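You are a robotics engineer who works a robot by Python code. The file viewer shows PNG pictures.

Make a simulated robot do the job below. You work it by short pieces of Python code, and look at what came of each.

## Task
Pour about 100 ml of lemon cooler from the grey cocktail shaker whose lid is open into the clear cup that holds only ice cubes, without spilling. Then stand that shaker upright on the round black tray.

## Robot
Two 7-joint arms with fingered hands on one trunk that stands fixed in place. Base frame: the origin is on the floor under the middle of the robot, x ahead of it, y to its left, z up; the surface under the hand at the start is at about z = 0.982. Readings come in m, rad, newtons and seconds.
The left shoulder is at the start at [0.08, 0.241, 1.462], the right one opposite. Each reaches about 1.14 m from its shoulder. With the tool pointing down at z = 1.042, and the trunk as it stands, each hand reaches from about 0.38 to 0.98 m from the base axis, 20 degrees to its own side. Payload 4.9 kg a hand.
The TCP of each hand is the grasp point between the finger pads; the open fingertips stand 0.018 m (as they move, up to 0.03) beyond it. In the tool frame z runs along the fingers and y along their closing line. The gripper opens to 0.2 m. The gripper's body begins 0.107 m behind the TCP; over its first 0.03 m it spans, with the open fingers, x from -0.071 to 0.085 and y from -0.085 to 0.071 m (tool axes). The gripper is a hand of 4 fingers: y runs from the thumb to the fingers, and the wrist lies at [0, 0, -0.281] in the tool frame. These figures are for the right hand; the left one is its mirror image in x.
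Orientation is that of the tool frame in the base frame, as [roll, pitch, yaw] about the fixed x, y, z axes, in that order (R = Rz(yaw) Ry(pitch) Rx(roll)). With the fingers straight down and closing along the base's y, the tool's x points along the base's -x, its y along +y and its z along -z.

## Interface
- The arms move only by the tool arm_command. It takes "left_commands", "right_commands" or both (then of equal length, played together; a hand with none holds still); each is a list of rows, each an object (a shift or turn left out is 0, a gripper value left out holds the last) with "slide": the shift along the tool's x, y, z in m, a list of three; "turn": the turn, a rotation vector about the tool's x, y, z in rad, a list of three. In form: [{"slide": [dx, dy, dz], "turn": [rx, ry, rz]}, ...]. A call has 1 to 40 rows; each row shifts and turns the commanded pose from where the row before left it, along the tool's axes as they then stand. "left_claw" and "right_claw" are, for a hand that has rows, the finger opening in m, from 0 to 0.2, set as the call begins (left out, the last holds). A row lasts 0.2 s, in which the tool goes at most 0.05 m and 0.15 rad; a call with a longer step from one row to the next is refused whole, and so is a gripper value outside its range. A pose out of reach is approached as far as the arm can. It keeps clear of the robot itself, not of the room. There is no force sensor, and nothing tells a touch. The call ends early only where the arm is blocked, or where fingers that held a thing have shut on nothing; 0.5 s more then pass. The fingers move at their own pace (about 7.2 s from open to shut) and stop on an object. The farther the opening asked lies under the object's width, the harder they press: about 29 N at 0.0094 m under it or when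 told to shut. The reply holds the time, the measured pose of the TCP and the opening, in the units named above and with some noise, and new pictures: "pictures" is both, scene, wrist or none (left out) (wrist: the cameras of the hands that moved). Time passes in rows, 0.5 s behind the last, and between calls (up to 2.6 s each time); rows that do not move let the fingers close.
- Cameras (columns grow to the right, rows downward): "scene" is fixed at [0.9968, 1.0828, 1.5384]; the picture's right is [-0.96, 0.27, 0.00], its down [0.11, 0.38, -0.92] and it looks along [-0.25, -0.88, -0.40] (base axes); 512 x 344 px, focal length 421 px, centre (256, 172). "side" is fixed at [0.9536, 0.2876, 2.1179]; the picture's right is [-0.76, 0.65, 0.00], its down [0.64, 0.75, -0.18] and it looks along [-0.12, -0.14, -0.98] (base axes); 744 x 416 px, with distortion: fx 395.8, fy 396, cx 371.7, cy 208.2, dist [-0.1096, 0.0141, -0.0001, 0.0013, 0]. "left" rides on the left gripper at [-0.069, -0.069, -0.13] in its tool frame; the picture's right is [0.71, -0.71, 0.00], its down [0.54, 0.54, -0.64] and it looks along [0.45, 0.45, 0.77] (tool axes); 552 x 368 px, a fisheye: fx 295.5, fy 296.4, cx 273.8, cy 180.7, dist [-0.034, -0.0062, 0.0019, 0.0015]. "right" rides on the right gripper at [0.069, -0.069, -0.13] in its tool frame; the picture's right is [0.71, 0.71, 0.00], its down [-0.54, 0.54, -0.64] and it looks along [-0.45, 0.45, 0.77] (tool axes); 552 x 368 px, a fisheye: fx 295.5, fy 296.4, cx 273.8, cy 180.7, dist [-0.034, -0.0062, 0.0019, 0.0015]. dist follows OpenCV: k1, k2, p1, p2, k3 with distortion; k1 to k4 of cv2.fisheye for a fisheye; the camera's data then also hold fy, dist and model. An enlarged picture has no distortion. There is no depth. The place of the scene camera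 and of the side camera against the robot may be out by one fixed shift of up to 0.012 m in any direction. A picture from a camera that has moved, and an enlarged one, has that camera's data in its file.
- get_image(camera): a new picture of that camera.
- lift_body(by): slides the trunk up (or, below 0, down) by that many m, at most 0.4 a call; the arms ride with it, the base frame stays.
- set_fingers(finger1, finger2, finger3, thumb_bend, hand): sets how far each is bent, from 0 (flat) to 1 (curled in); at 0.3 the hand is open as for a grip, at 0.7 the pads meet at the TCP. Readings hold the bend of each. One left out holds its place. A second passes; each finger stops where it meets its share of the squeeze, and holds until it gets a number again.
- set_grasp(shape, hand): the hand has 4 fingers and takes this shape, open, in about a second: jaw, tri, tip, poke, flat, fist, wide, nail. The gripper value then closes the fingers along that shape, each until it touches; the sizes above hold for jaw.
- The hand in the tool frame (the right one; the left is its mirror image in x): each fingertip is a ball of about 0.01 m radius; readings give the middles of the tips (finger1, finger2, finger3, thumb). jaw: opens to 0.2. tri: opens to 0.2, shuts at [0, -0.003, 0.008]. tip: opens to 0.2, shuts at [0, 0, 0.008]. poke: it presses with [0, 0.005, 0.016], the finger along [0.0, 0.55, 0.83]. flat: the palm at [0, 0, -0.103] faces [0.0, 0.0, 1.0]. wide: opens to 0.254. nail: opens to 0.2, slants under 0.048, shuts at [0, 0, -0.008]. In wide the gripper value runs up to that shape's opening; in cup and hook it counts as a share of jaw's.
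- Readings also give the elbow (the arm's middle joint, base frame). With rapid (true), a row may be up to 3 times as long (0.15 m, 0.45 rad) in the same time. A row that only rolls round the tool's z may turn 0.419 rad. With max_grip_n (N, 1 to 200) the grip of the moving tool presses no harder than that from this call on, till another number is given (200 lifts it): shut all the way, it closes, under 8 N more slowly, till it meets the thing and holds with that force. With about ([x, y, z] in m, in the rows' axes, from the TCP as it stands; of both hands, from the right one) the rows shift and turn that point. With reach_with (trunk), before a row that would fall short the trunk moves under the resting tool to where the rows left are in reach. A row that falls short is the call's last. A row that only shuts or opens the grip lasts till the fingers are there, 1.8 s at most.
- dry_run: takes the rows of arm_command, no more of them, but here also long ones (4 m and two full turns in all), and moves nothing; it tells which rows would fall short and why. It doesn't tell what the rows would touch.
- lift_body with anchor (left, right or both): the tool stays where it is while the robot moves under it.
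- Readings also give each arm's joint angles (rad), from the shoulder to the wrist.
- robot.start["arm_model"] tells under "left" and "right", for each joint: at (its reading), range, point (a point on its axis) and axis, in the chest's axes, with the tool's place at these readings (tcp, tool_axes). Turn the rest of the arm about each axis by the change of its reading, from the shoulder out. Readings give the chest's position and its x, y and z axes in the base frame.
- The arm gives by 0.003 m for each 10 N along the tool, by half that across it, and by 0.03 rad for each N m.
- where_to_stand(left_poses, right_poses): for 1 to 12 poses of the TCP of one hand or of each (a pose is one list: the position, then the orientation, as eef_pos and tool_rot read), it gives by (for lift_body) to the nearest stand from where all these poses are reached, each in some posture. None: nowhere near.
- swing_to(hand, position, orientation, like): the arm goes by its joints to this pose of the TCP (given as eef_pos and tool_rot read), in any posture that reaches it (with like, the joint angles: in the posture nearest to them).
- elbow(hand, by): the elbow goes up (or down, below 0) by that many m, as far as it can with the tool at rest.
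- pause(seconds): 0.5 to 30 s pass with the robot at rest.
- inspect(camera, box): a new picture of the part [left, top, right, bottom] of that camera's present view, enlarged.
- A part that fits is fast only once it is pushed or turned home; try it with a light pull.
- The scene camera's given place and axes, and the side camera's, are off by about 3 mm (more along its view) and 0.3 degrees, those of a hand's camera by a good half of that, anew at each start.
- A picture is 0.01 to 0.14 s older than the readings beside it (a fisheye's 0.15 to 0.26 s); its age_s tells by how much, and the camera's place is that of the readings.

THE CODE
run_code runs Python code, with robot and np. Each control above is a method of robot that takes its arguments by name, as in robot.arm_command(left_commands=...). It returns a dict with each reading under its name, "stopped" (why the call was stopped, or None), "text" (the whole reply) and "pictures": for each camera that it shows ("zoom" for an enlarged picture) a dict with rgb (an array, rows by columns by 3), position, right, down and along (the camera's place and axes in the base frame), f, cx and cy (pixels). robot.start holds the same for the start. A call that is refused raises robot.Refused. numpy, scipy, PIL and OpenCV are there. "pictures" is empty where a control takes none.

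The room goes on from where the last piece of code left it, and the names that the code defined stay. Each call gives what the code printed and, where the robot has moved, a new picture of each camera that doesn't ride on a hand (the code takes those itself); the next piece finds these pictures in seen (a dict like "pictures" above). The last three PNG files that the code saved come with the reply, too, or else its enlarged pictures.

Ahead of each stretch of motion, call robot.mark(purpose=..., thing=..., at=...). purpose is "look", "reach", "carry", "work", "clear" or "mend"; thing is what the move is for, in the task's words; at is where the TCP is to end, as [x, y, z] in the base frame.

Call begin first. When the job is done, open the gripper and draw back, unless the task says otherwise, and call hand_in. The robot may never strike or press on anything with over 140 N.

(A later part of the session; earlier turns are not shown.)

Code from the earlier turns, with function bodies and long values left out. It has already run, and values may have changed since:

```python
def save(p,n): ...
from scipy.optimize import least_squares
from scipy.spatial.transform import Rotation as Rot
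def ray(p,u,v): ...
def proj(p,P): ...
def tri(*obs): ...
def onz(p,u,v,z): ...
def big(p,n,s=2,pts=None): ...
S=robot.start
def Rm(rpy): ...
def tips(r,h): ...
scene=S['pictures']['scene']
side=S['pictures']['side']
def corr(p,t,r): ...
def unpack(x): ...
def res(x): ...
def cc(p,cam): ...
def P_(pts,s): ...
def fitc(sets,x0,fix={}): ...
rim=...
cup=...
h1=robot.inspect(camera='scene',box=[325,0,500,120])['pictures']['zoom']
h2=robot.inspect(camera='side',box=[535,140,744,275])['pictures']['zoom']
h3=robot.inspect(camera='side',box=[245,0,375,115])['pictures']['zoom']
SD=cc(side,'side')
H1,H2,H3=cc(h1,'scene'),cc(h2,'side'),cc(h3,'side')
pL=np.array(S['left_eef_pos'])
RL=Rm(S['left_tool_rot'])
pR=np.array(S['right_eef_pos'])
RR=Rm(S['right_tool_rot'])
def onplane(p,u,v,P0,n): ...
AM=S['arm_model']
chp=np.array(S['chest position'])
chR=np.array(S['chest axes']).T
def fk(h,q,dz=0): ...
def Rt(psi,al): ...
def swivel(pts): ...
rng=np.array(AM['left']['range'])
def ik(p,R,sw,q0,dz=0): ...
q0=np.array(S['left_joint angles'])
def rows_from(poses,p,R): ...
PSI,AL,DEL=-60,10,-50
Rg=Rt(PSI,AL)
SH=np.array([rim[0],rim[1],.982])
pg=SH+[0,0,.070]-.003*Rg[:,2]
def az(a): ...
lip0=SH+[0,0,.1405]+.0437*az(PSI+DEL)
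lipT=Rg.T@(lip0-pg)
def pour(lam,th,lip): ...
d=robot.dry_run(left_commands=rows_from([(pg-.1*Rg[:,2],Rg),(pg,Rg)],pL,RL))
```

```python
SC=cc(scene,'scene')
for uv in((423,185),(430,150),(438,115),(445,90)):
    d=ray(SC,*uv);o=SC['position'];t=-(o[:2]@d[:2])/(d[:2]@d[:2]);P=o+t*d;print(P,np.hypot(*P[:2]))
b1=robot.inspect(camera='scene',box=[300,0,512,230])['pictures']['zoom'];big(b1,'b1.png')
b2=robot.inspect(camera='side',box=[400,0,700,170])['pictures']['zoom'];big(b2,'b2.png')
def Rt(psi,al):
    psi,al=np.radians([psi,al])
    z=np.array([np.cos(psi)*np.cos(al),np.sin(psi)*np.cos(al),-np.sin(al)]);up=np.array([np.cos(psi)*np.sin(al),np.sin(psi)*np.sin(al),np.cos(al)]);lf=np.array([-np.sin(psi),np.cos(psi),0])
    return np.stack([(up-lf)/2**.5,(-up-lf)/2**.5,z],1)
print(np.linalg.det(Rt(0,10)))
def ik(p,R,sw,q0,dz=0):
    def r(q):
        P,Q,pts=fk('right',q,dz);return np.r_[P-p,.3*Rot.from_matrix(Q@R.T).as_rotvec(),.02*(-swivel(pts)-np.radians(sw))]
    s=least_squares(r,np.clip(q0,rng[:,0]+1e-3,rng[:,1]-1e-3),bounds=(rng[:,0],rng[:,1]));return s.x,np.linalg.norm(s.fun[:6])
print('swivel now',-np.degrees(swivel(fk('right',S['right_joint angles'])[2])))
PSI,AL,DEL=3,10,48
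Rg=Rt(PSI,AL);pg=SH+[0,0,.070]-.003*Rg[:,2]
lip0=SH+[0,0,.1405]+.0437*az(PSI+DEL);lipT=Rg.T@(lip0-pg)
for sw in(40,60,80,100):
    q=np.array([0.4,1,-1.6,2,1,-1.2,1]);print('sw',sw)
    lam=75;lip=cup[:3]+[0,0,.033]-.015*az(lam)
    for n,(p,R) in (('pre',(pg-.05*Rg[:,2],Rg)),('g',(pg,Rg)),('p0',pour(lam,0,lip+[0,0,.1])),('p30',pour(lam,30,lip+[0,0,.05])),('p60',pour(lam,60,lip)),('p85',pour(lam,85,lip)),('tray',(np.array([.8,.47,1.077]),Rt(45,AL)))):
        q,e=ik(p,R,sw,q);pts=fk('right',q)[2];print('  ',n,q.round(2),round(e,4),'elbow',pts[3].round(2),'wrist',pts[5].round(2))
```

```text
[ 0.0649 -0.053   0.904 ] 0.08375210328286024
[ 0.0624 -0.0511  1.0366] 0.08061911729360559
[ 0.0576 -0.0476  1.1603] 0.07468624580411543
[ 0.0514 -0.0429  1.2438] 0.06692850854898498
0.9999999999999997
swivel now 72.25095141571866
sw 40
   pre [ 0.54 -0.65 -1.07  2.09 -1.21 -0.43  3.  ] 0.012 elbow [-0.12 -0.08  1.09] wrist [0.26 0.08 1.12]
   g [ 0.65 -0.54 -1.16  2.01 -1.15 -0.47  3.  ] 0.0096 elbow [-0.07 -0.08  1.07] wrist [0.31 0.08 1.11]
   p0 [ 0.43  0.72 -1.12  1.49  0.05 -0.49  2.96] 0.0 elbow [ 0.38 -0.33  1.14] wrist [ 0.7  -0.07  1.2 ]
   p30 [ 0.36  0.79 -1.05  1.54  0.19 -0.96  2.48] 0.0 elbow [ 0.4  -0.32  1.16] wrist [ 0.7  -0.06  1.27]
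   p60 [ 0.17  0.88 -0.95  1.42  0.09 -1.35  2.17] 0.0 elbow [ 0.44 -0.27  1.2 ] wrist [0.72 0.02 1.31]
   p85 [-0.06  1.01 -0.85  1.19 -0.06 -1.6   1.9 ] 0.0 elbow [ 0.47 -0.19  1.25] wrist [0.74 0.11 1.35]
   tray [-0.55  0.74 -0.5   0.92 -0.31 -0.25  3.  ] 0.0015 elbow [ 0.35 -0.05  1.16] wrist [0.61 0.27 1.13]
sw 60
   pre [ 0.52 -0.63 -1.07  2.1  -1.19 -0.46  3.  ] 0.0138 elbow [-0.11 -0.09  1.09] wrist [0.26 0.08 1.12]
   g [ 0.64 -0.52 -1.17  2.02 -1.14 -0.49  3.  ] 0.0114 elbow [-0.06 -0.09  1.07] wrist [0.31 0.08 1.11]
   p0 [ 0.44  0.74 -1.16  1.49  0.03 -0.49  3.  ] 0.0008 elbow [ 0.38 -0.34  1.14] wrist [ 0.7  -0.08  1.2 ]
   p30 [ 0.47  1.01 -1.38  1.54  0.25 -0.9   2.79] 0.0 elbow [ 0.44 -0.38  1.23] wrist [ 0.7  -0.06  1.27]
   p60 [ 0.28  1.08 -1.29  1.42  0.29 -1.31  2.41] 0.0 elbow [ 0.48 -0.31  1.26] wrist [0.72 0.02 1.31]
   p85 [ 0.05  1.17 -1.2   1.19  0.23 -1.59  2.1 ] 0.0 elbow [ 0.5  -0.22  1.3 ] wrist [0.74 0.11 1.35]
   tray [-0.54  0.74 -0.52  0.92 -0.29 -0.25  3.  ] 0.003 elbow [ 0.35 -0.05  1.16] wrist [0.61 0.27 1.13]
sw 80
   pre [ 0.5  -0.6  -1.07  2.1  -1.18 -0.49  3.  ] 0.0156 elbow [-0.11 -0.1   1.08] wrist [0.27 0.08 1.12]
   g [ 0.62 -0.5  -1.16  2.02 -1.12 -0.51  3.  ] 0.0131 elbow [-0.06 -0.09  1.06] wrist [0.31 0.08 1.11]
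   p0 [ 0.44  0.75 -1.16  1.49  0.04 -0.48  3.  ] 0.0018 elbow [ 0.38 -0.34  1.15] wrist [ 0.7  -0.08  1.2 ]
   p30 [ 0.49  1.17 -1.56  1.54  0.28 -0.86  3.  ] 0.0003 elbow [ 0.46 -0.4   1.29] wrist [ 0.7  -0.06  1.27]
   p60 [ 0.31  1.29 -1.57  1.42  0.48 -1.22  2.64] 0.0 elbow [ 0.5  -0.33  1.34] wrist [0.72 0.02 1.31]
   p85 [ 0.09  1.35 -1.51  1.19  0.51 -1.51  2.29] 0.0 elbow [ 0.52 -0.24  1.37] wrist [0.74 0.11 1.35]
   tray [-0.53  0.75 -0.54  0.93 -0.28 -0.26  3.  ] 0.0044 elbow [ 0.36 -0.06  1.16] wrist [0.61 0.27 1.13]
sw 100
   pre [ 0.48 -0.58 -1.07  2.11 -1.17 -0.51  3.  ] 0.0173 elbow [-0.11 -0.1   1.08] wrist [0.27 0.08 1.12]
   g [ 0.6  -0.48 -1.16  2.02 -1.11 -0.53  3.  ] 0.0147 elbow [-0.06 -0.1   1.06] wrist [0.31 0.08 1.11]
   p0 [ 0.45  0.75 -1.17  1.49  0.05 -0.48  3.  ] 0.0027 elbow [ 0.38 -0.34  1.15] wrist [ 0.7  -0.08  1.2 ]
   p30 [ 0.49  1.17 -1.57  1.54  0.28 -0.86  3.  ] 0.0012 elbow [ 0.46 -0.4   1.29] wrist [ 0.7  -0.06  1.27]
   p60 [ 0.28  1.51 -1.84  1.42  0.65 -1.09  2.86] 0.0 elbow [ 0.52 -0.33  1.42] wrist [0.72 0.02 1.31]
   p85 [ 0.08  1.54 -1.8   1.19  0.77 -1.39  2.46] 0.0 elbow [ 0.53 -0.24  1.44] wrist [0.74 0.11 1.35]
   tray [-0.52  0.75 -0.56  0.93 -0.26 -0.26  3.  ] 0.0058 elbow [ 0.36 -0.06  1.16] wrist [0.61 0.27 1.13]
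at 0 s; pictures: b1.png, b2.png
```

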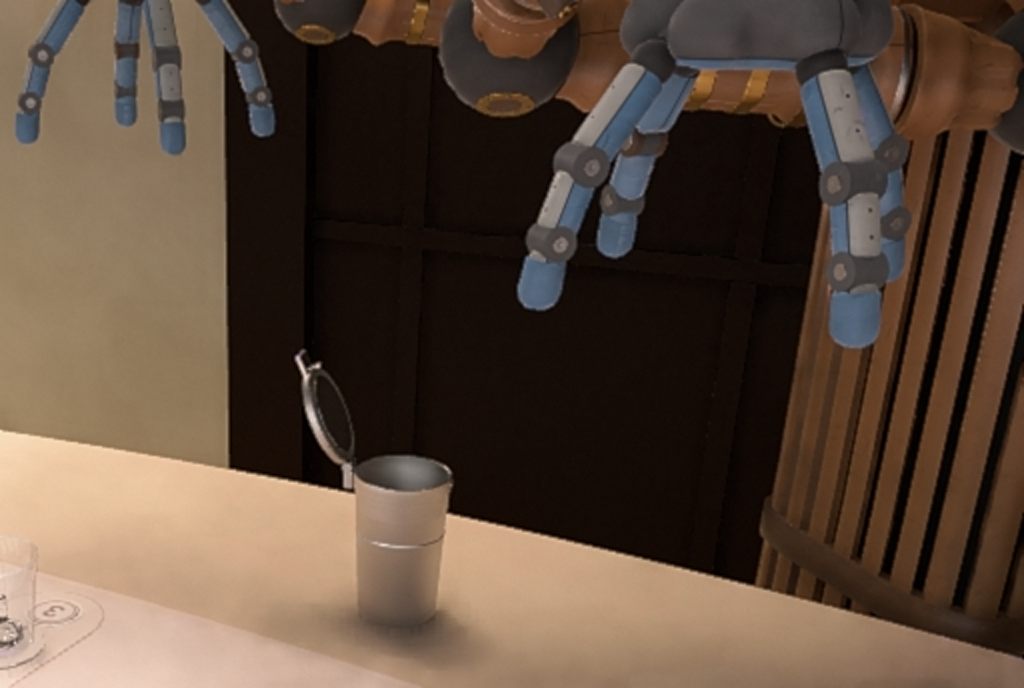

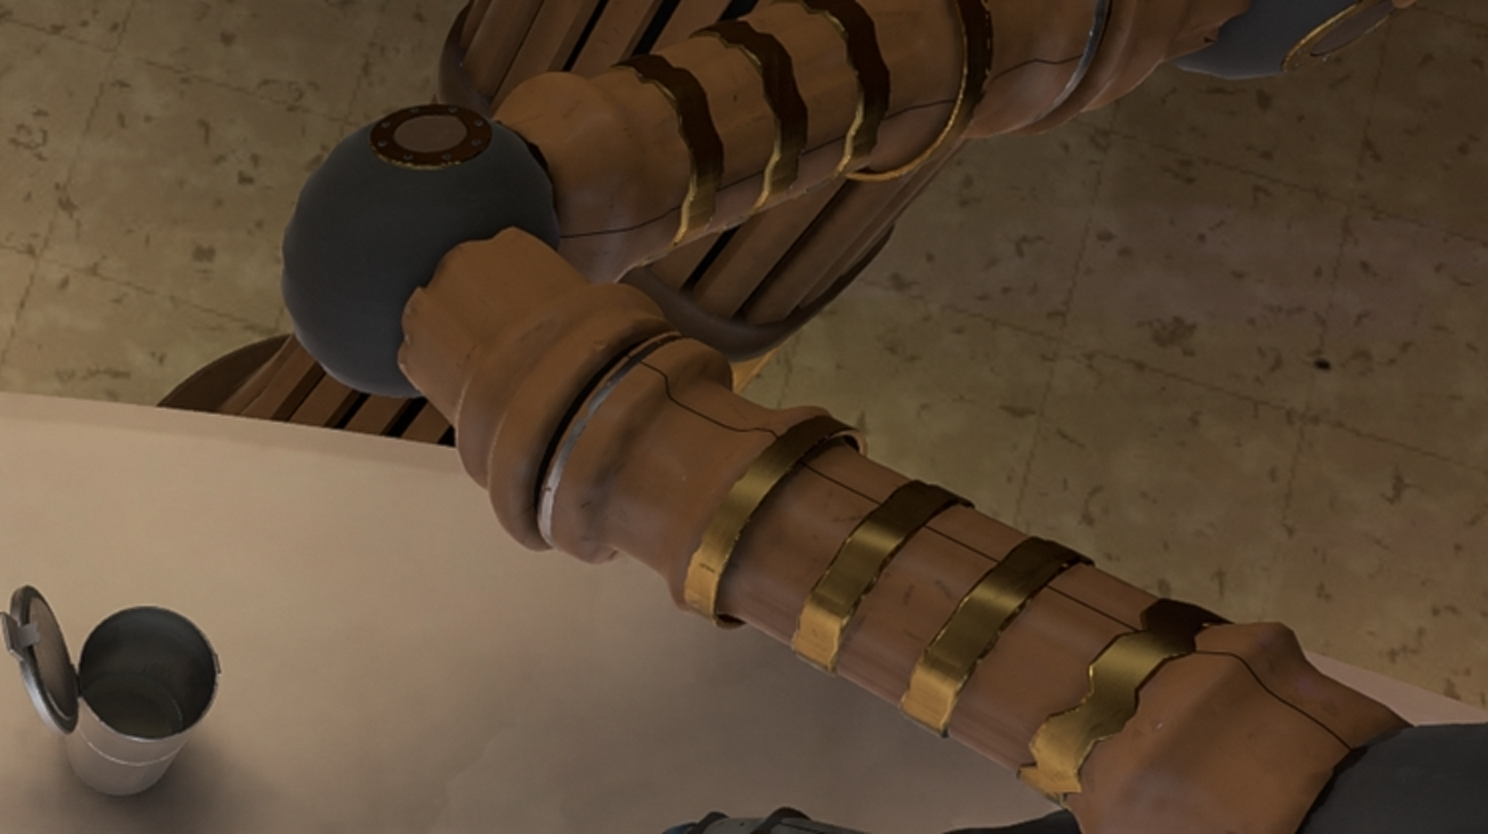

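```python
def Rt(psi,al):
    psi,al=np.radians([psi,al])
    z=np.array([np.cos(psi)*np.cos(al),np.sin(psi)*np.cos(al),-np.sin(al)]);up=np.array([np.cos(psi)*np.sin(al),np.sin(psi)*np.sin(al),np.cos(al)]);lf=np.array([-np.sin(psi),np.cos(psi),0])
    return np.stack([(-up-lf)/2**.5,(-up+lf)/2**.5,z],1)
Rg=Rt(PSI,AL);pg=SH+[0,0,.070]-.003*Rg[:,2]
print('cam',Rg@np.array([.069,-.069,-.13]))
lipT=Rg.T@(lip0-pg)
for sw in(40,60,80,100):
    q=np.array([0.4,.8,-1.9,2,-1,-1.2,2.5]);print('sw',sw)
    lam=70;lip=cup[:3]+[0,0,.033]-.015*az(lam)
    for n,(p,R) in (('pre',(pg-.05*Rg[:,2],Rg)),('g',(pg,Rg)),('p0',pour(lam,0,lip+[0,0,.1])),('p30',pour(lam,30,lip+[0,0,.05])),('p60',pour(lam,60,lip)),('p85',pour(lam,85,lip)),('tray',(np.array([.8,.47,1.077]),Rt(35,AL)))):
        q,e=ik(p,R,sw,q);pts=fk('right',q)[2];print('  ',n,q.round(2),round(e,4),'elbow',pts[3].round(2),'wrist',pts[5].round(2))
from scipy.spatial.transform import Slerp
def sl(Ra,Rb,t): return Ra@Rot.from_rotvec(t*Rot.from_matrix(Ra.T@Rb).as_rotvec()).as_matrix()
def bez(P,t):
    P=np.array(P,float)
    while len(P)>1:P=P[:-1]*(1-t)+P[1:]*t
    return P[0]
def ease(t): return t*t*(3-2*t)
def follow(poses,q):
    q=np.array(q);out=[]
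    for p,R in poses:
        qq=q.copy()
        def r(x):
            P,Q,pts=fk('right',x);return np.r_[P-p,.3*Rot.from_matrix(Q@R.T).as_rotvec(),.003*(x-qq)]
        s=least_squares(r,np.clip(q,rng[:,0]+1e-3,rng[:,1]-1e-3),bounds=(rng[:,0],rng[:,1]));q=s.x;out.append((q,np.linalg.norm(s.fun[:6]),fk('right',q)[2]))
    return out
ppre=pg-.075*az(PSI)+[0,0,.035]
N=26
path=[(bez([pR,[.66,-.09,1.33],[.44,.06,1.17],ppre],ease(t)),sl(RR,Rg,ease(t))) for t in np.arange(1,N+1)/N]
for (p,R),(q,e,pts) in zip(path,follow(path,S['right_joint angles'])): print(p.round(3),q.round(2),round(e,3),pts[3].round(2),pts[5].round(2))
print(robot.dry_run(right_commands=rows_from(path+[(pg,Rg)],pR,RR))['text'])
```

```text
cam [-0.1227 -0.1041  0.0226]
sw 40
   pre [ 0.8  -0.98 -0.99  2.06  0.15 -0.04  3.  ] 0.0045 elbow [-0.14  0.04  1.19] wrist [0.26 0.08 1.11]
   g [ 0.93 -0.93 -1.05  1.98  0.14 -0.07  3.  ] 0.0045 elbow [-0.1   0.06  1.18] wrist [0.31 0.09 1.1 ]
   p0 [ 1.87 -0.9  -1.62  1.65  0.31 -0.67  2.68] 0.0541 elbow [0.22 0.08 1.19] wrist [ 0.63 -0.02  1.19]
   p30 [ 1.87 -1.03 -1.62  1.68 -0.29 -0.75  2.62] 0.0548 elbow [0.23 0.11 1.23] wrist [ 0.63 -0.    1.25]
   p60 [ 1.87 -1.15 -1.63  1.59 -0.94 -0.7   2.63] 0.0595 elbow [0.24 0.14 1.28] wrist [0.65 0.06 1.29]
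   p85 [ 1.87 -1.15 -1.75  1.48 -1.45 -0.78  2.76] 0.0767 elbow [0.24 0.14 1.29] wrist [0.65 0.12 1.32]
   tray [ 1.87 -0.88 -2.07  0.93  0.16 -0.15  3.  ] 0.0071 elbow [0.22 0.09 1.19] wrist [0.57 0.31 1.13]
sw 60
   pre [ 0.8  -0.98 -0.99  2.06  0.15 -0.04  3.  ] 0.0053 elbow [-0.14  0.04  1.19] wrist [0.26 0.08 1.11]
   g [ 0.92 -0.92 -1.05  1.98  0.15 -0.07  3.  ] 0.0053 elbow [-0.1   0.06  1.18] wrist [0.31 0.09 1.1 ]
   p0 [ 1.87 -0.89 -1.62  1.65  0.31 -0.67  2.69] 0.0543 elbow [0.22 0.08 1.18] wrist [ 0.63 -0.02  1.19]
   p30 [ 1.87 -1.02 -1.63  1.68 -0.29 -0.75  2.63] 0.0549 elbow [0.23 0.11 1.23] wrist [ 0.63 -0.    1.25]
   p60 [ 1.87 -1.15 -1.63  1.59 -0.94 -0.7   2.64] 0.0595 elbow [0.24 0.14 1.28] wrist [0.65 0.06 1.29]
   p85 [ 1.87 -1.15 -1.75  1.48 -1.45 -0.78  2.76] 0.0767 elbow [0.24 0.14 1.29] wrist [0.65 0.12 1.32]
   tray [ 1.87 -0.88 -2.08  0.93  0.17 -0.15  3.  ] 0.0077 elbow [0.22 0.09 1.19] wrist [0.57 0.31 1.13]
sw 80
   pre [ 0.8  -0.97 -0.98  2.06  0.15 -0.04  3.  ] 0.0061 elbow [-0.14  0.04  1.19] wrist [0.26 0.08 1.11]
   g [ 0.92 -0.92 -1.05  1.98  0.15 -0.07  3.  ] 0.0061 elbow [-0.1   0.05  1.17] wrist [0.31 0.09 1.1 ]
   p0 [ 1.87 -0.88 -1.63  1.65  0.3  -0.67  2.71] 0.0545 elbow [0.22 0.08 1.18] wrist [ 0.62 -0.02  1.19]
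   p30 [ 1.87 -1.01 -1.63  1.69 -0.29 -0.75  2.65] 0.0552 elbow [0.23 0.11 1.23] wrist [ 0.63 -0.    1.25]
   p60 [ 1.87 -1.14 -1.64  1.59 -0.94 -0.71  2.64] 0.0597 elbow [0.24 0.14 1.28] wrist [0.65 0.06 1.29]
   p85 [ 1.87 -1.15 -1.75  1.48 -1.45 -0.78  2.76] 0.0767 elbow [0.24 0.14 1.29] wrist [0.65 0.12 1.32]
   tray [ 1.87 -0.87 -2.08  0.93  0.17 -0.15  3.  ] 0.0083 elbow [0.22 0.09 1.19] wrist [0.57 0.31 1.13]
sw 100
   pre [ 0.8  -0.97 -0.98  2.06  0.16 -0.04  3.  ] 0.0068 elbow [-0.14  0.04  1.19] wrist [0.26 0.08 1.1 ]
   g [ 0.92 -0.91 -1.05  1.98  0.15 -0.07  3.  ] 0.0069 elbow [-0.1   0.05  1.17] wrist [0.31 0.08 1.1 ]
   p0 [ 1.87 -0.87 -1.64  1.65  0.3  -0.66  2.72] 0.0547 elbow [0.22 0.08 1.18] wrist [ 0.62 -0.02  1.19]
   p30 [ 1.87 -1.   -1.64  1.69 -0.29 -0.75  2.66] 0.0554 elbow [0.23 0.11 1.22] wrist [ 0.63 -0.    1.25]
   p60 [ 1.87 -1.13 -1.64  1.59 -0.94 -0.71  2.65] 0.0599 elbow [0.24 0.14 1.28] wrist [0.65 0.06 1.29]
   p85 [ 1.87 -1.15 -1.75  1.48 -1.45 -0.79  2.76] 0.0767 elbow [0.24 0.14 1.29] wrist [0.65 0.12 1.32]
   tray [ 1.87 -0.87 -2.09  0.94  0.18 -0.15  3.  ] 0.0089 elbow [0.22 0.09 1.19] wrist [0.57 0.31 1.13]
[ 0.771 -0.096  1.413] [ 0.37  1.66 -1.14  1.28  1.53 -2.01 -0.66] 0.0 [ 0.51 -0.37  1.52] [ 0.77 -0.09  1.69]
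[ 0.767 -0.095  1.41 ] [ 0.38  1.66 -1.14  1.32  1.52 -2.   -0.65] 0.0 [ 0.51 -0.37  1.52] [ 0.76 -0.09  1.69]
[ 0.76  -0.094  1.405] [ 0.4   1.65 -1.15  1.38  1.51 -1.99 -0.63] 0.0 [ 0.5  -0.38  1.51] [ 0.75 -0.09  1.69]
[ 0.75  -0.093  1.397] [ 0.43  1.63 -1.15  1.46  1.49 -1.97 -0.6 ] 0.0 [ 0.5  -0.39  1.51] [ 0.73 -0.08  1.68]
[ 0.737 -0.09   1.388] [ 0.45  1.62 -1.16  1.55  1.46 -1.96 -0.57] 0.0 [ 0.5 -0.4  1.5] [ 0.7  -0.08  1.67]
[ 0.722 -0.086  1.376] [ 0.47  1.6  -1.18  1.66  1.43 -1.94 -0.54] 0.0 [ 0.5  -0.41  1.49] [ 0.67 -0.07  1.65]
[ 0.704 -0.08   1.363] [ 0.49  1.59 -1.2   1.77  1.39 -1.93 -0.49] 0.0 [ 0.49 -0.42  1.48] [ 0.64 -0.06  1.63]
[ 0.684 -0.073  1.347] [ 0.51  1.57 -1.23  1.89  1.34 -1.92 -0.44] 0.0 [ 0.49 -0.42  1.48] [ 0.6  -0.05  1.61]
[ 0.663 -0.063  1.33 ] [ 0.51  1.56 -1.27  2.    1.28 -1.91 -0.39] 0.0 [ 0.49 -0.43  1.47] [ 0.56 -0.03  1.59]
[ 0.64  -0.052  1.312] [ 0.51  1.55 -1.32  2.11  1.2  -1.91 -0.33] 0.0 [ 0.49 -0.42  1.46] [ 0.52 -0.02  1.56]
[ 0.617 -0.039  1.292] [ 0.49  1.54 -1.38  2.21  1.12 -1.91 -0.26] 0.0 [ 0.5  -0.41  1.46] [ 0.47 -0.01  1.53]
[ 0.594 -0.025  1.271] [ 0.45  1.54 -1.46  2.29  1.02 -1.93 -0.19] 0.0 [ 0.5  -0.4   1.45] [0.43 0.01 1.5 ]
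[ 0.573 -0.011  1.25 ] [ 0.39  1.53 -1.55  2.35  0.92 -1.97 -0.12] 0.0 [ 0.51 -0.37  1.45] [0.39 0.02 1.46]
[0.553 0.005 1.229] [ 0.33  1.53 -1.65  2.4   0.81 -2.01 -0.05] 0.0 [ 0.52 -0.34  1.44] [0.36 0.04 1.43]
[0.535 0.02  1.209] [ 0.24  1.58 -1.79  2.41  0.75 -2.01  0.06] 0.0 [ 0.53 -0.31  1.46] [0.32 0.05 1.39]
[0.521 0.034 1.189] [ 0.12  1.64 -1.93  2.41  0.72 -2.01  0.19] 0.0 [ 0.53 -0.26  1.48] [0.29 0.06 1.35]
[0.51  0.047 1.17 ] [-0.    1.69 -2.07  2.4   0.7  -2.01  0.31] 0.0 [ 0.53 -0.2   1.5 ] [0.27 0.07 1.32]
[0.502 0.06  1.153] [-0.13  1.73 -2.19  2.37  0.69 -2.01  0.41] 0.0 [ 0.52 -0.15  1.51] [0.25 0.08 1.28]
[0.498 0.07  1.138] [-0.24  1.74 -2.31  2.33  0.69 -2.01  0.49] 0.0 [ 0.51 -0.1   1.51] [0.24 0.08 1.25]
[0.496 0.079 1.125] [-0.34  1.75 -2.4   2.29  0.7  -2.01  0.55] 0.0 [ 0.49 -0.06  1.51] [0.23 0.09 1.22]
[0.497 0.087 1.113] [-0.42  1.74 -2.48  2.25  0.7  -2.01  0.59] 0.0 [ 0.48 -0.03  1.51] [0.23 0.09 1.2 ]
[0.5   0.092 1.104] [-0.48  1.73 -2.54  2.21  0.69 -2.01  0.62] 0.0 [ 0.47 -0.01  1.5 ] [0.23 0.09 1.18]
[0.503 0.096 1.097] [-0.5   1.72 -2.57  2.18  0.67 -2.01  0.6 ] 0.005 [ 0.46 -0.01  1.49] [0.23 0.09 1.16]
[0.506 0.099 1.092] [-0.49  1.7  -2.57  2.16  0.64 -2.01  0.57] 0.011 [ 0.47 -0.01  1.49] [0.24 0.09 1.16]
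[0.509 0.101 1.089] [-0.48  1.7  -2.57  2.15  0.62 -2.01  0.54] 0.015 [ 0.47 -0.01  1.48] [0.24 0.09 1.15]
[0.509 0.101 1.088] [-0.48  1.69 -2.57  2.15  0.62 -2.01  0.54] 0.016 [ 0.47 -0.01  1.48] [0.24 0.09 1.15]
right hand would fall short: row 22, 23, 24, 25, 26, 27 (row 22: the arm would meet the other arm; short by 0.012 m and 0.052 rad; another posture of the arm reaches the last pose; with reach_with the robot looks for a place from which the rows are in reach)
right fingertips at the last pose, as now bent (base frame): [[0.58, 0.027, 0.976], [0.572, 0.181, 0.976], [0.599, 0.182, 1.128], [0.607, 0.027, 1.129]]
at 0 s; pictures: scene, side
```

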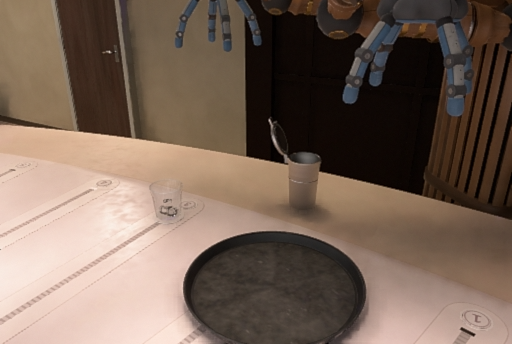

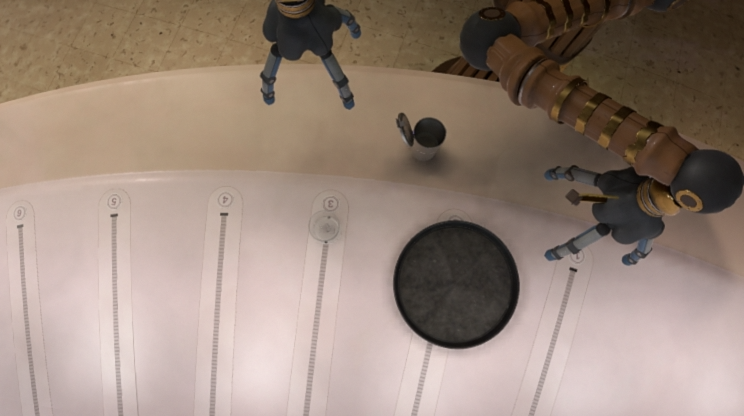

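```python
def hand_pts(w):
    r=w/2+.01;ch=np.arcsin((r-.057)/.127);a=np.radians([35.5,18,10])+ch-np.radians(24.6)
    J=[np.array([.057,-.1076])]
    for L,b in zip((.061,.042,.026),a):J.append(J[-1]+L*np.array([np.sin(b),np.cos(b)]))
    rz=np.vstack([np.linspace(J[i],J[i+1],6) for i in range(3)])
    P=[[r*np.cos(t),r*np.sin(t),z,.012] for t in np.arange(4)*np.pi/2 for r,z in rz]
    P+=[[.055*np.cos(t),.055*np.sin(t),z,.015] for t in np.arange(16)*np.pi/8 for z in(-.12,-.15)]
    P+=[[.069,-.069,-.13,.018],[0,0,-.2,.04],[0,0,-.281,.05]]
    return np.array(P)
HZ=-31.5
def shaker_pts():
    t=np.linspace(0,2*np.pi,60,endpoint=False)
    body=[SH+[(.037+.0067*h/.14)*np.cos(a),(.037+.0067*h/.14)*np.sin(a),h] for a in t for h in np.linspace(0,.1405,20)]
    hg=SH+.05*az(HZ)+[0,0,.146];d=np.array([0,0,.945])+.326*az(HZ)
    lid=[hg+.05*d+rr*(np.cos(a)*d+np.sin(a)*az(HZ+90))+o*az(HZ) for a in t for rr in(.045,.02) for o in(-.005,.005)]+[hg+.11*d]
    blk=[SH+.055*az(HZ)+s*az(HZ+90)+[0,0,h] for s in np.linspace(-.012,.012,5) for h in(.126,.133,.14)]
    return np.array(body),np.array(lid+blk)
BODY,LID=shaker_pts()
from scipy.spatial import cKDTree
TB,TL=cKDTree(BODY),cKDTree(LID)
def clear(p,R,w):
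    H=hand_pts(w);X=p+H[:,:3]@R.T
    return np.array([(TB.query(X)[0]-H[:,3]).min(),(TL.query(X)[0]-H[:,3]).min(),(X[:,2]-H[:,3]).min()-.982])
ppre=pg-.075*az(PSI)+[0,0,.035]
def mk(c1,c2,N=30,k=1.0):
    return [(bez([pR,c1,c2,ppre],ease(t)),sl(RR,Rg,1-(1-ease(t))**k)) for t in np.arange(1,N+1)/N]
for c1_,c2_,k in(([.75,-.2,1.25],[.47,-.1,1.1],1.0),([.75,-.2,1.25],[.47,-.1,1.1],1.8),([.7,-.15,1.2],[.45,-.1,1.1],1.0),([.7,-.15,1.2],[.45,-.1,1.1],2),([.65,-.12,1.25],[.42,-.05,1.1],1.0),([.7,-.25,1.1],[.45,-.1,1.08],1.5)):
    path=mk(c1_,c2_,k=k);F=follow(path,S['right_joint angles']);q,e,pts=F[-1]
    print(c1_,c2_,k,q.round(2),round(e,3),pts[3].round(2),-np.degrees(swivel(pts)).round(),np.min([clear(p,R,.17) for p,R in path],0))
    print(robot.dry_run(right_commands=rows_from(path+[(pg,Rg)],pR,RR))['text'].split('\n')[0])
```

```text
[0.75, -0.2, 1.25] [0.47, -0.1, 1.1] 1.0 [-0.48  1.69 -2.57  2.15  0.62 -2.01  0.54] 0.016 [ 0.47 -0.01  1.48] 135.0 [0.0233 0.0212 0.025 ]
right hand would fall short: row 26, 27, 28, 29, 30 (row 26: joint 3, 6 at its end (1 is at the shoulder); short by 0.013 m and 0.052 rad; another posture of the arm reaches the last pose; with reach_with the robot looks for a place from which the rows are in reach)
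[0.75, -0.2, 1.25] [0.47, -0.1, 1.1] 1.8 [ 0.28  0.84 -2.09  2.14 -0.7  -1.99 -0.76] 0.0 [ 0.4  -0.29  1.15] 60.0 [0.0269 0.0334 0.025 ]
every row is in reach
[0.7, -0.15, 1.2] [0.45, -0.1, 1.1] 1.0 [-0.48  1.69 -2.57  2.15  0.62 -2.01  0.54] 0.016 [ 0.47 -0.01  1.48] 135.0 [0.0241 0.0282 0.025 ]
right hand would fall short: row 25, 26, 27, 28, 29, 30 (row 25: joint 3, 6 at its end (1 is at the shoulder); short by 0.007 m and 0.035 rad; another posture of the arm reaches the last pose; with reach_with the robot looks for a place from which the rows are in reach)
[0.7, -0.15, 1.2] [0.45, -0.1, 1.1] 2 [ 0.29  0.82 -2.09  2.14 -0.72 -1.98 -0.78] 0.0 [ 0.39 -0.3   1.14] 59.0 [0.029  0.0405 0.025 ]
right hand would fall short: row 19, 20, 21, 22, 23, 24, 25, 26, 27, 28, 29, 30 (row 19: joint 3, 6 at its end (1 is at the shoulder); short by 0.018 m and 0.035 rad; another posture of the arm reaches the last pose; with reach_with the robot looks for a place from which the rows are in reach)
[0.65, -0.12, 1.25] [0.42, -0.05, 1.1] 1.0 [-0.48  1.69 -2.57  2.15  0.62 -2.01  0.54] 0.016 [ 0.47 -0.01  1.48] 135.0 [0.0294 0.0301 0.025 ]
right hand would fall short: row 25, 26, 27, 28, 29, 30 (row 25: the arm would meet the other arm; short by 0.015 m and 0.052 rad; another posture of the arm reaches the last pose; with reach_with the robot looks for a place from which the rows are in reach)
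[0.7, -0.25, 1.1] [0.45, -0.1, 1.08] 1.5 [ 0.29  0.83 -2.09  2.14 -0.71 -1.98 -0.77] 0.0 [ 0.39 -0.3   1.14] 60.0 [0.0209 0.0474 0.0223]
every row is in reach
at 0 s; pictures: scene, side
```

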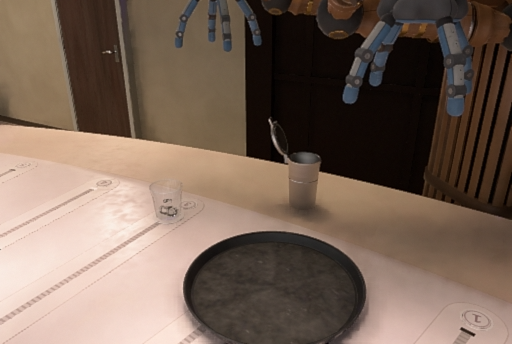

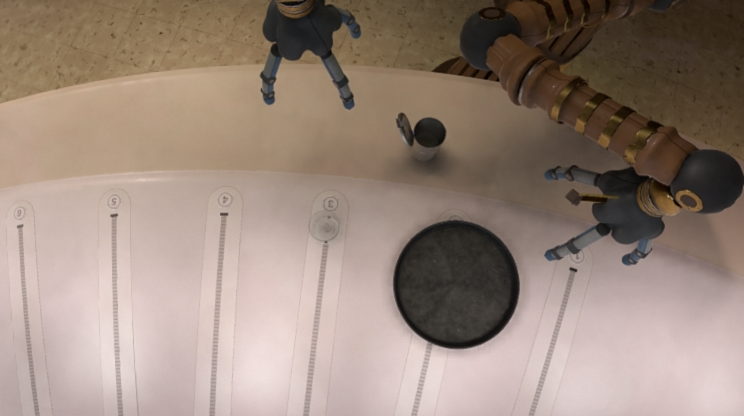

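```python
PSI,AL,DEL=7,10,48
Rg=Rt(PSI,AL);pg=SH+[0,0,.071]-.003*Rg[:,2]
lip0=SH+[0,0,.1405]+.0437*az(PSI+DEL);lipT=Rg.T@(lip0-pg)
Rpre=Rt(16,AL);ppre=pg-.07*az(16)+[0,0,.032]
def mk(c1,c2,N=26,k=1.0):
    return [(bez([pR,c1,c2,ppre],ease(t)),sl(RR,Rpre,1-(1-ease(t))**k)) for t in np.arange(1,N+1)/N]
lam=72;lip=cup[:3]+[0,0,.033]-.015*az(lam)
rest=[(pg,Rg),(pg+[0.01,0,.06],Rg),pour(62,10,np.array([.8,.12,1.2])),pour(lam,35,lip+[0,0,.05]),pour(lam,60,lip),pour(lam,88,lip),pour(lam,55,lip+[0,0,.01]),pour(lam+5,20,lip+[-.03,.1,.12]),(np.array([.8,.46,1.15]),Rt(35,AL)),(np.array([.8,.47,1.077]),Rt(35,AL)),(np.array([.72,.41,1.13]),Rt(35,AL))]
def dense(ps,n=6): return [(a[0]+(b[0]-a[0])*t,sl(a[1],b[1],t)) for a,b in zip(ps[:-1],ps[1:]) for t in np.arange(1,n+1)/n]
for c1_,c2_,k in(([.73,-.14,1.25],[.45,-.04,1.1],1.6),([.73,-.17,1.22],[.45,-.06,1.1],1.6)):
    path=mk(c1_,c2_,k=k);F=follow(path,S['right_joint angles']);q,e,pts=F[-1]
    rw=rows_from(path,pR,RR);print(max(np.linalg.norm(r['slide']) for r in rw),max(np.linalg.norm(r['turn']) for r in rw))
    print(c1_,c2_,k,q.round(2),round(e,3),pts[3].round(2),-np.degrees(swivel(pts)).round(),np.min([clear(p,R,.16) for p,R in path],0))
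    print(np.array([f[0][5] for f in F]).round(2))
    print(robot.dry_run(right_commands=rows_from(path+rest,pR,RR))['text'].split('\n')[0])
for q,e,pts in follow(dense([path[-1]]+rest),q)[5::6]:print(q.round(2),round(e,3),pts[3].round(2),pts[5].round(2))
print(clear(pg,Rg,.13))
```

```text
0.03397033922266174 0.11703289648006815
[0.73, -0.14, 1.25] [0.45, -0.04, 1.1] 1.6 [ 0.21  1.22 -2.33  2.25 -0.47 -1.94 -0.4 ] 0.0 [ 0.49 -0.3   1.28] 92.0 [0.0293 0.0251 0.0262]
[-2.   -1.99 -1.96 -1.93 -1.89 -1.85 -1.8  -1.76 -1.73 -1.7  -1.69 -1.69 -1.72 -1.76 -1.8  -1.85 -1.9  -1.93 -1.96 -1.97 -1.97 -1.96 -1.96 -1.95
 -1.94 -1.94]
every row is in reach
0.033401936420274746 0.11703289648006815
[0.73, -0.17, 1.22] [0.45, -0.06, 1.1] 1.6 [ 0.27  1.16 -2.31  2.25 -0.52 -1.9  -0.47] 0.0 [ 0.47 -0.32  1.26] 87.0 [0.0283 0.0322 0.0262]
[-2.   -1.98 -1.96 -1.92 -1.88 -1.84 -1.79 -1.75 -1.71 -1.68 -1.66 -1.66 -1.68 -1.72 -1.76 -1.81 -1.86 -1.89 -1.91 -1.93 -1.93 -1.93 -1.92 -1.91
 -1.91 -1.9 ]
every row is in reach
[ 0.21  1.09 -2.18  2.02 -0.44 -1.87 -0.45] 0.0 [ 0.47 -0.29  1.24] [0.31 0.07 1.1 ]
[ 0.23  1.16 -2.1   2.12 -0.38 -1.89 -0.52] 0.0 [ 0.48 -0.3   1.26] [0.32 0.07 1.16]
[ 0.39  1.4  -2.01  1.95 -0.1  -1.35 -0.64] 0.0 [ 0.5  -0.37  1.37] [0.51 0.01 1.22]
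[ 0.32  1.67 -2.09  1.55  0.41 -0.8  -1.09] 0.0 [ 0.52 -0.35  1.49] [ 0.7  -0.03  1.29]
[ 0.12  1.78 -2.23  1.41  0.87 -0.92 -1.53] 0.0 [ 0.52 -0.26  1.53] [0.72 0.03 1.31]
[-0.11  1.79 -2.29  1.12  1.21 -1.2  -2.11] 0.0 [ 0.52 -0.16  1.53] [0.75 0.13 1.35]
[ 0.18  1.75 -2.18  1.45  0.78 -0.9  -1.46] 0.0 [ 0.52 -0.29  1.52] [0.71 0.02 1.31]
[ 0.31  1.54 -1.9   1.57  0.21 -0.79 -0.99] 0.0 [ 0.52 -0.34  1.44] [0.67 0.02 1.3 ]
[-0.28  1.25 -1.71  1.09 -0.24 -0.8  -0.59] 0.0 [ 0.48 -0.08  1.32] [0.57 0.3  1.2 ]
[-0.38  1.16 -1.71  0.89 -0.39 -0.72 -0.44] 0.0 [ 0.45 -0.05  1.28] [0.57 0.31 1.13]
[-0.13  1.19 -1.77  1.44 -0.3  -1.01 -0.62] 0.0 [ 0.48 -0.15  1.29] [0.49 0.25 1.18]
[-0.0001  0.004   0.0041]
at 0 s; pictures: scene, side
```

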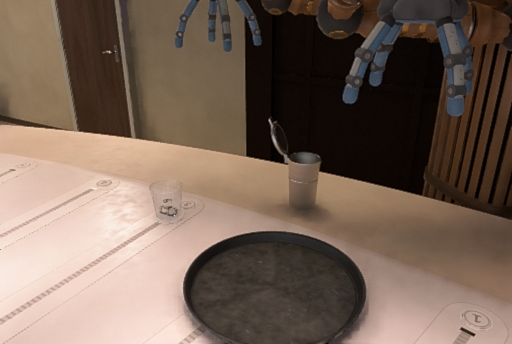

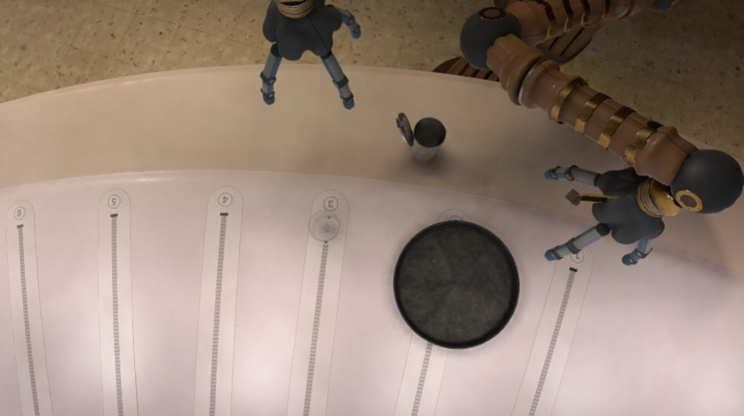

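```python
cmd=[pR.copy(),RR.copy()]
def meas(r): return np.array(r['right_eef_pos']),Rm(r['right_tool_rot'])
def go(poses,**kw):
    global last
    rw=rows_from(poses,*cmd)
    r=robot.arm_command(right_commands=rw,**kw);last=r
    cmd[0],cmd[1]=poses[-1][0].copy(),poses[-1][1].copy()
    p,R=meas(r)
    print('stopped',r['stopped'],'t',r['clock'],'pos',p,'err mm',(1000*(p-cmd[0])).round(1),'rot err deg',np.degrees(Rot.from_matrix(R@cmd[1].T).as_rotvec()).round(2))
    print('\n'.join(l for l in r['text'].split('\n') if not l.startswith('left_')))
    return r
robot.mark(purpose='reach',thing='grey cocktail shaker',at=[float(a) for a in pg])
r=go(path,right_claw=0.156,pictures='wrist')
w1=robot.get_image(camera='right')['pictures']['right']
def circ(c,rad,n=48,R=np.eye(3)): 
    t=np.linspace(0,2*np.pi,n,endpoint=False);return np.array(c)+np.stack([rad*np.cos(t),rad*np.sin(t),0*t],1)@R.T
mod=np.vstack([circ(rim[:3],rim[3]),circ([*rim[:2],1.068],.0415),circ([*rim[:2],.984],.037)])
big(w1,'w1.png',2,mod)
```

```text
stopped None t 6.2 pos [0.5148 0.0851 1.0867] err mm [-2.3 -0.7  1.2] rot err deg [-0.2   0.1  -0.09]
clock: 6.2
right_eef_pos: [0.5148, 0.0851, 1.0867]
right_tool_rot: [-1.818, 0.767, -1.467]
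right_grip_width: 0.151
right_shape: jaw
right_bend: [0.39, 0.39, 0.39, 0.4]
right_fingertips: [[0.0872, -0.0002, 0.0084], [-0.0001, 0.0871, 0.008], [-0.0875, 0.0008, 0.0083], [0.0001, -0.0875, 0.0084]]
right_joint angles: [0.503, 0.92, -2.257, 2.265, -0.733, -1.723, -0.763]
right_elbow: [0.3915, -0.3792, 1.1699]
right joints allow a turn about the tool's z of: [4.189, -2.793]
trunk travel left (down, up): [-0.48, 0.36]
chest position: [0.0052, 0.001, 1.4614]
chest axes: [[1.0, 0.0, -0.0043], [0.0, 1.0, -0.0004], [0.0043, 0.0004, 1.0]]
at 6 s; pictures: scene, side, w1.png
```

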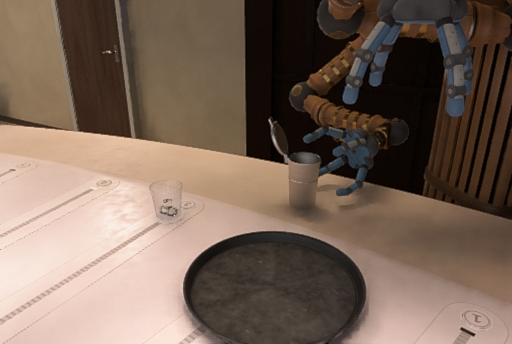

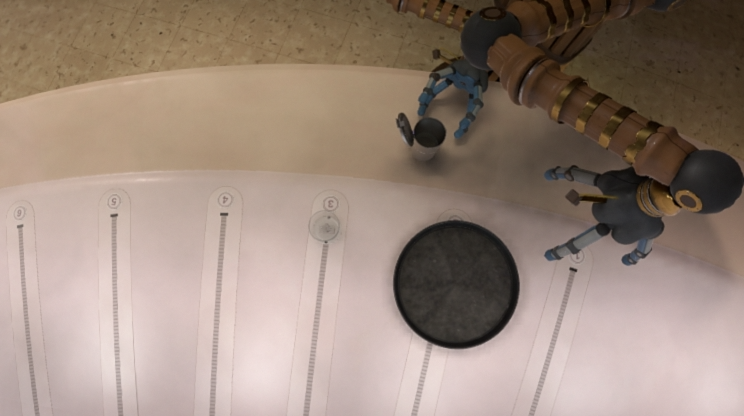

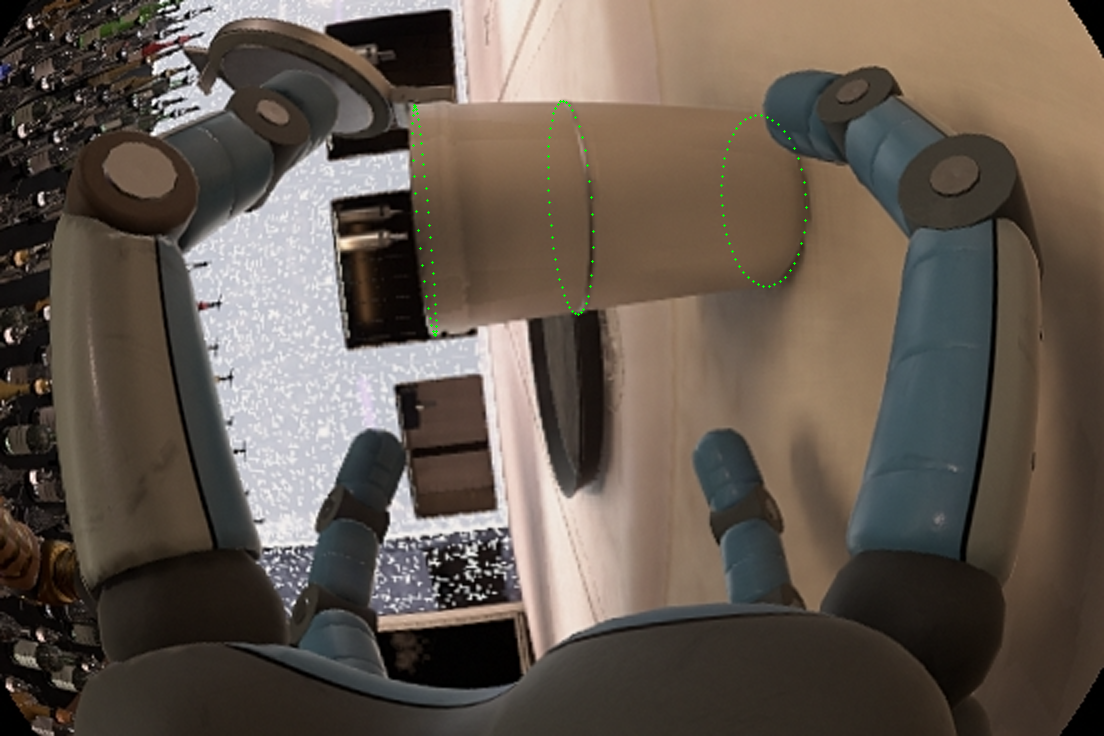

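```python
p_,R_=meas(last)
# joints of finger2 (+y, lower left) seen in the wrist picture
for uv in((722,456),(746,517)):
    print((onplane(w1,*P_(uv,2),p_,R_[:,0])-p_)@R_)
for uv in((955,175),(849,90)):
    print((onplane(w1,*P_(uv,2),p_-.012*R_[:,1],R_[:,1])-p_)@R_)
g1=robot.inspect(camera='scene',box=[262,105,400,215])['pictures']['zoom'];big(cc(g1,'scene'),'g1.png',3,tips(last,'right'))
g2=robot.inspect(camera='side',box=[390,50,500,165])['pictures']['zoom'];big(cc(g2,'side'),'g2.png',2,tips(last,'right'))
g3=robot.inspect(camera='right',box=[170,30,420,185])['pictures']['zoom'];big(g3,'g3.png',3,mod)
```

```text
[-0.      0.0868  0.0051]
[-0.      0.0944 -0.0188]
[ 0.0941 -0.012  -0.0611]
[ 0.0959 -0.012  -0.0195]
at 6 s; pictures: g1.png, g2.png, g3.png
```

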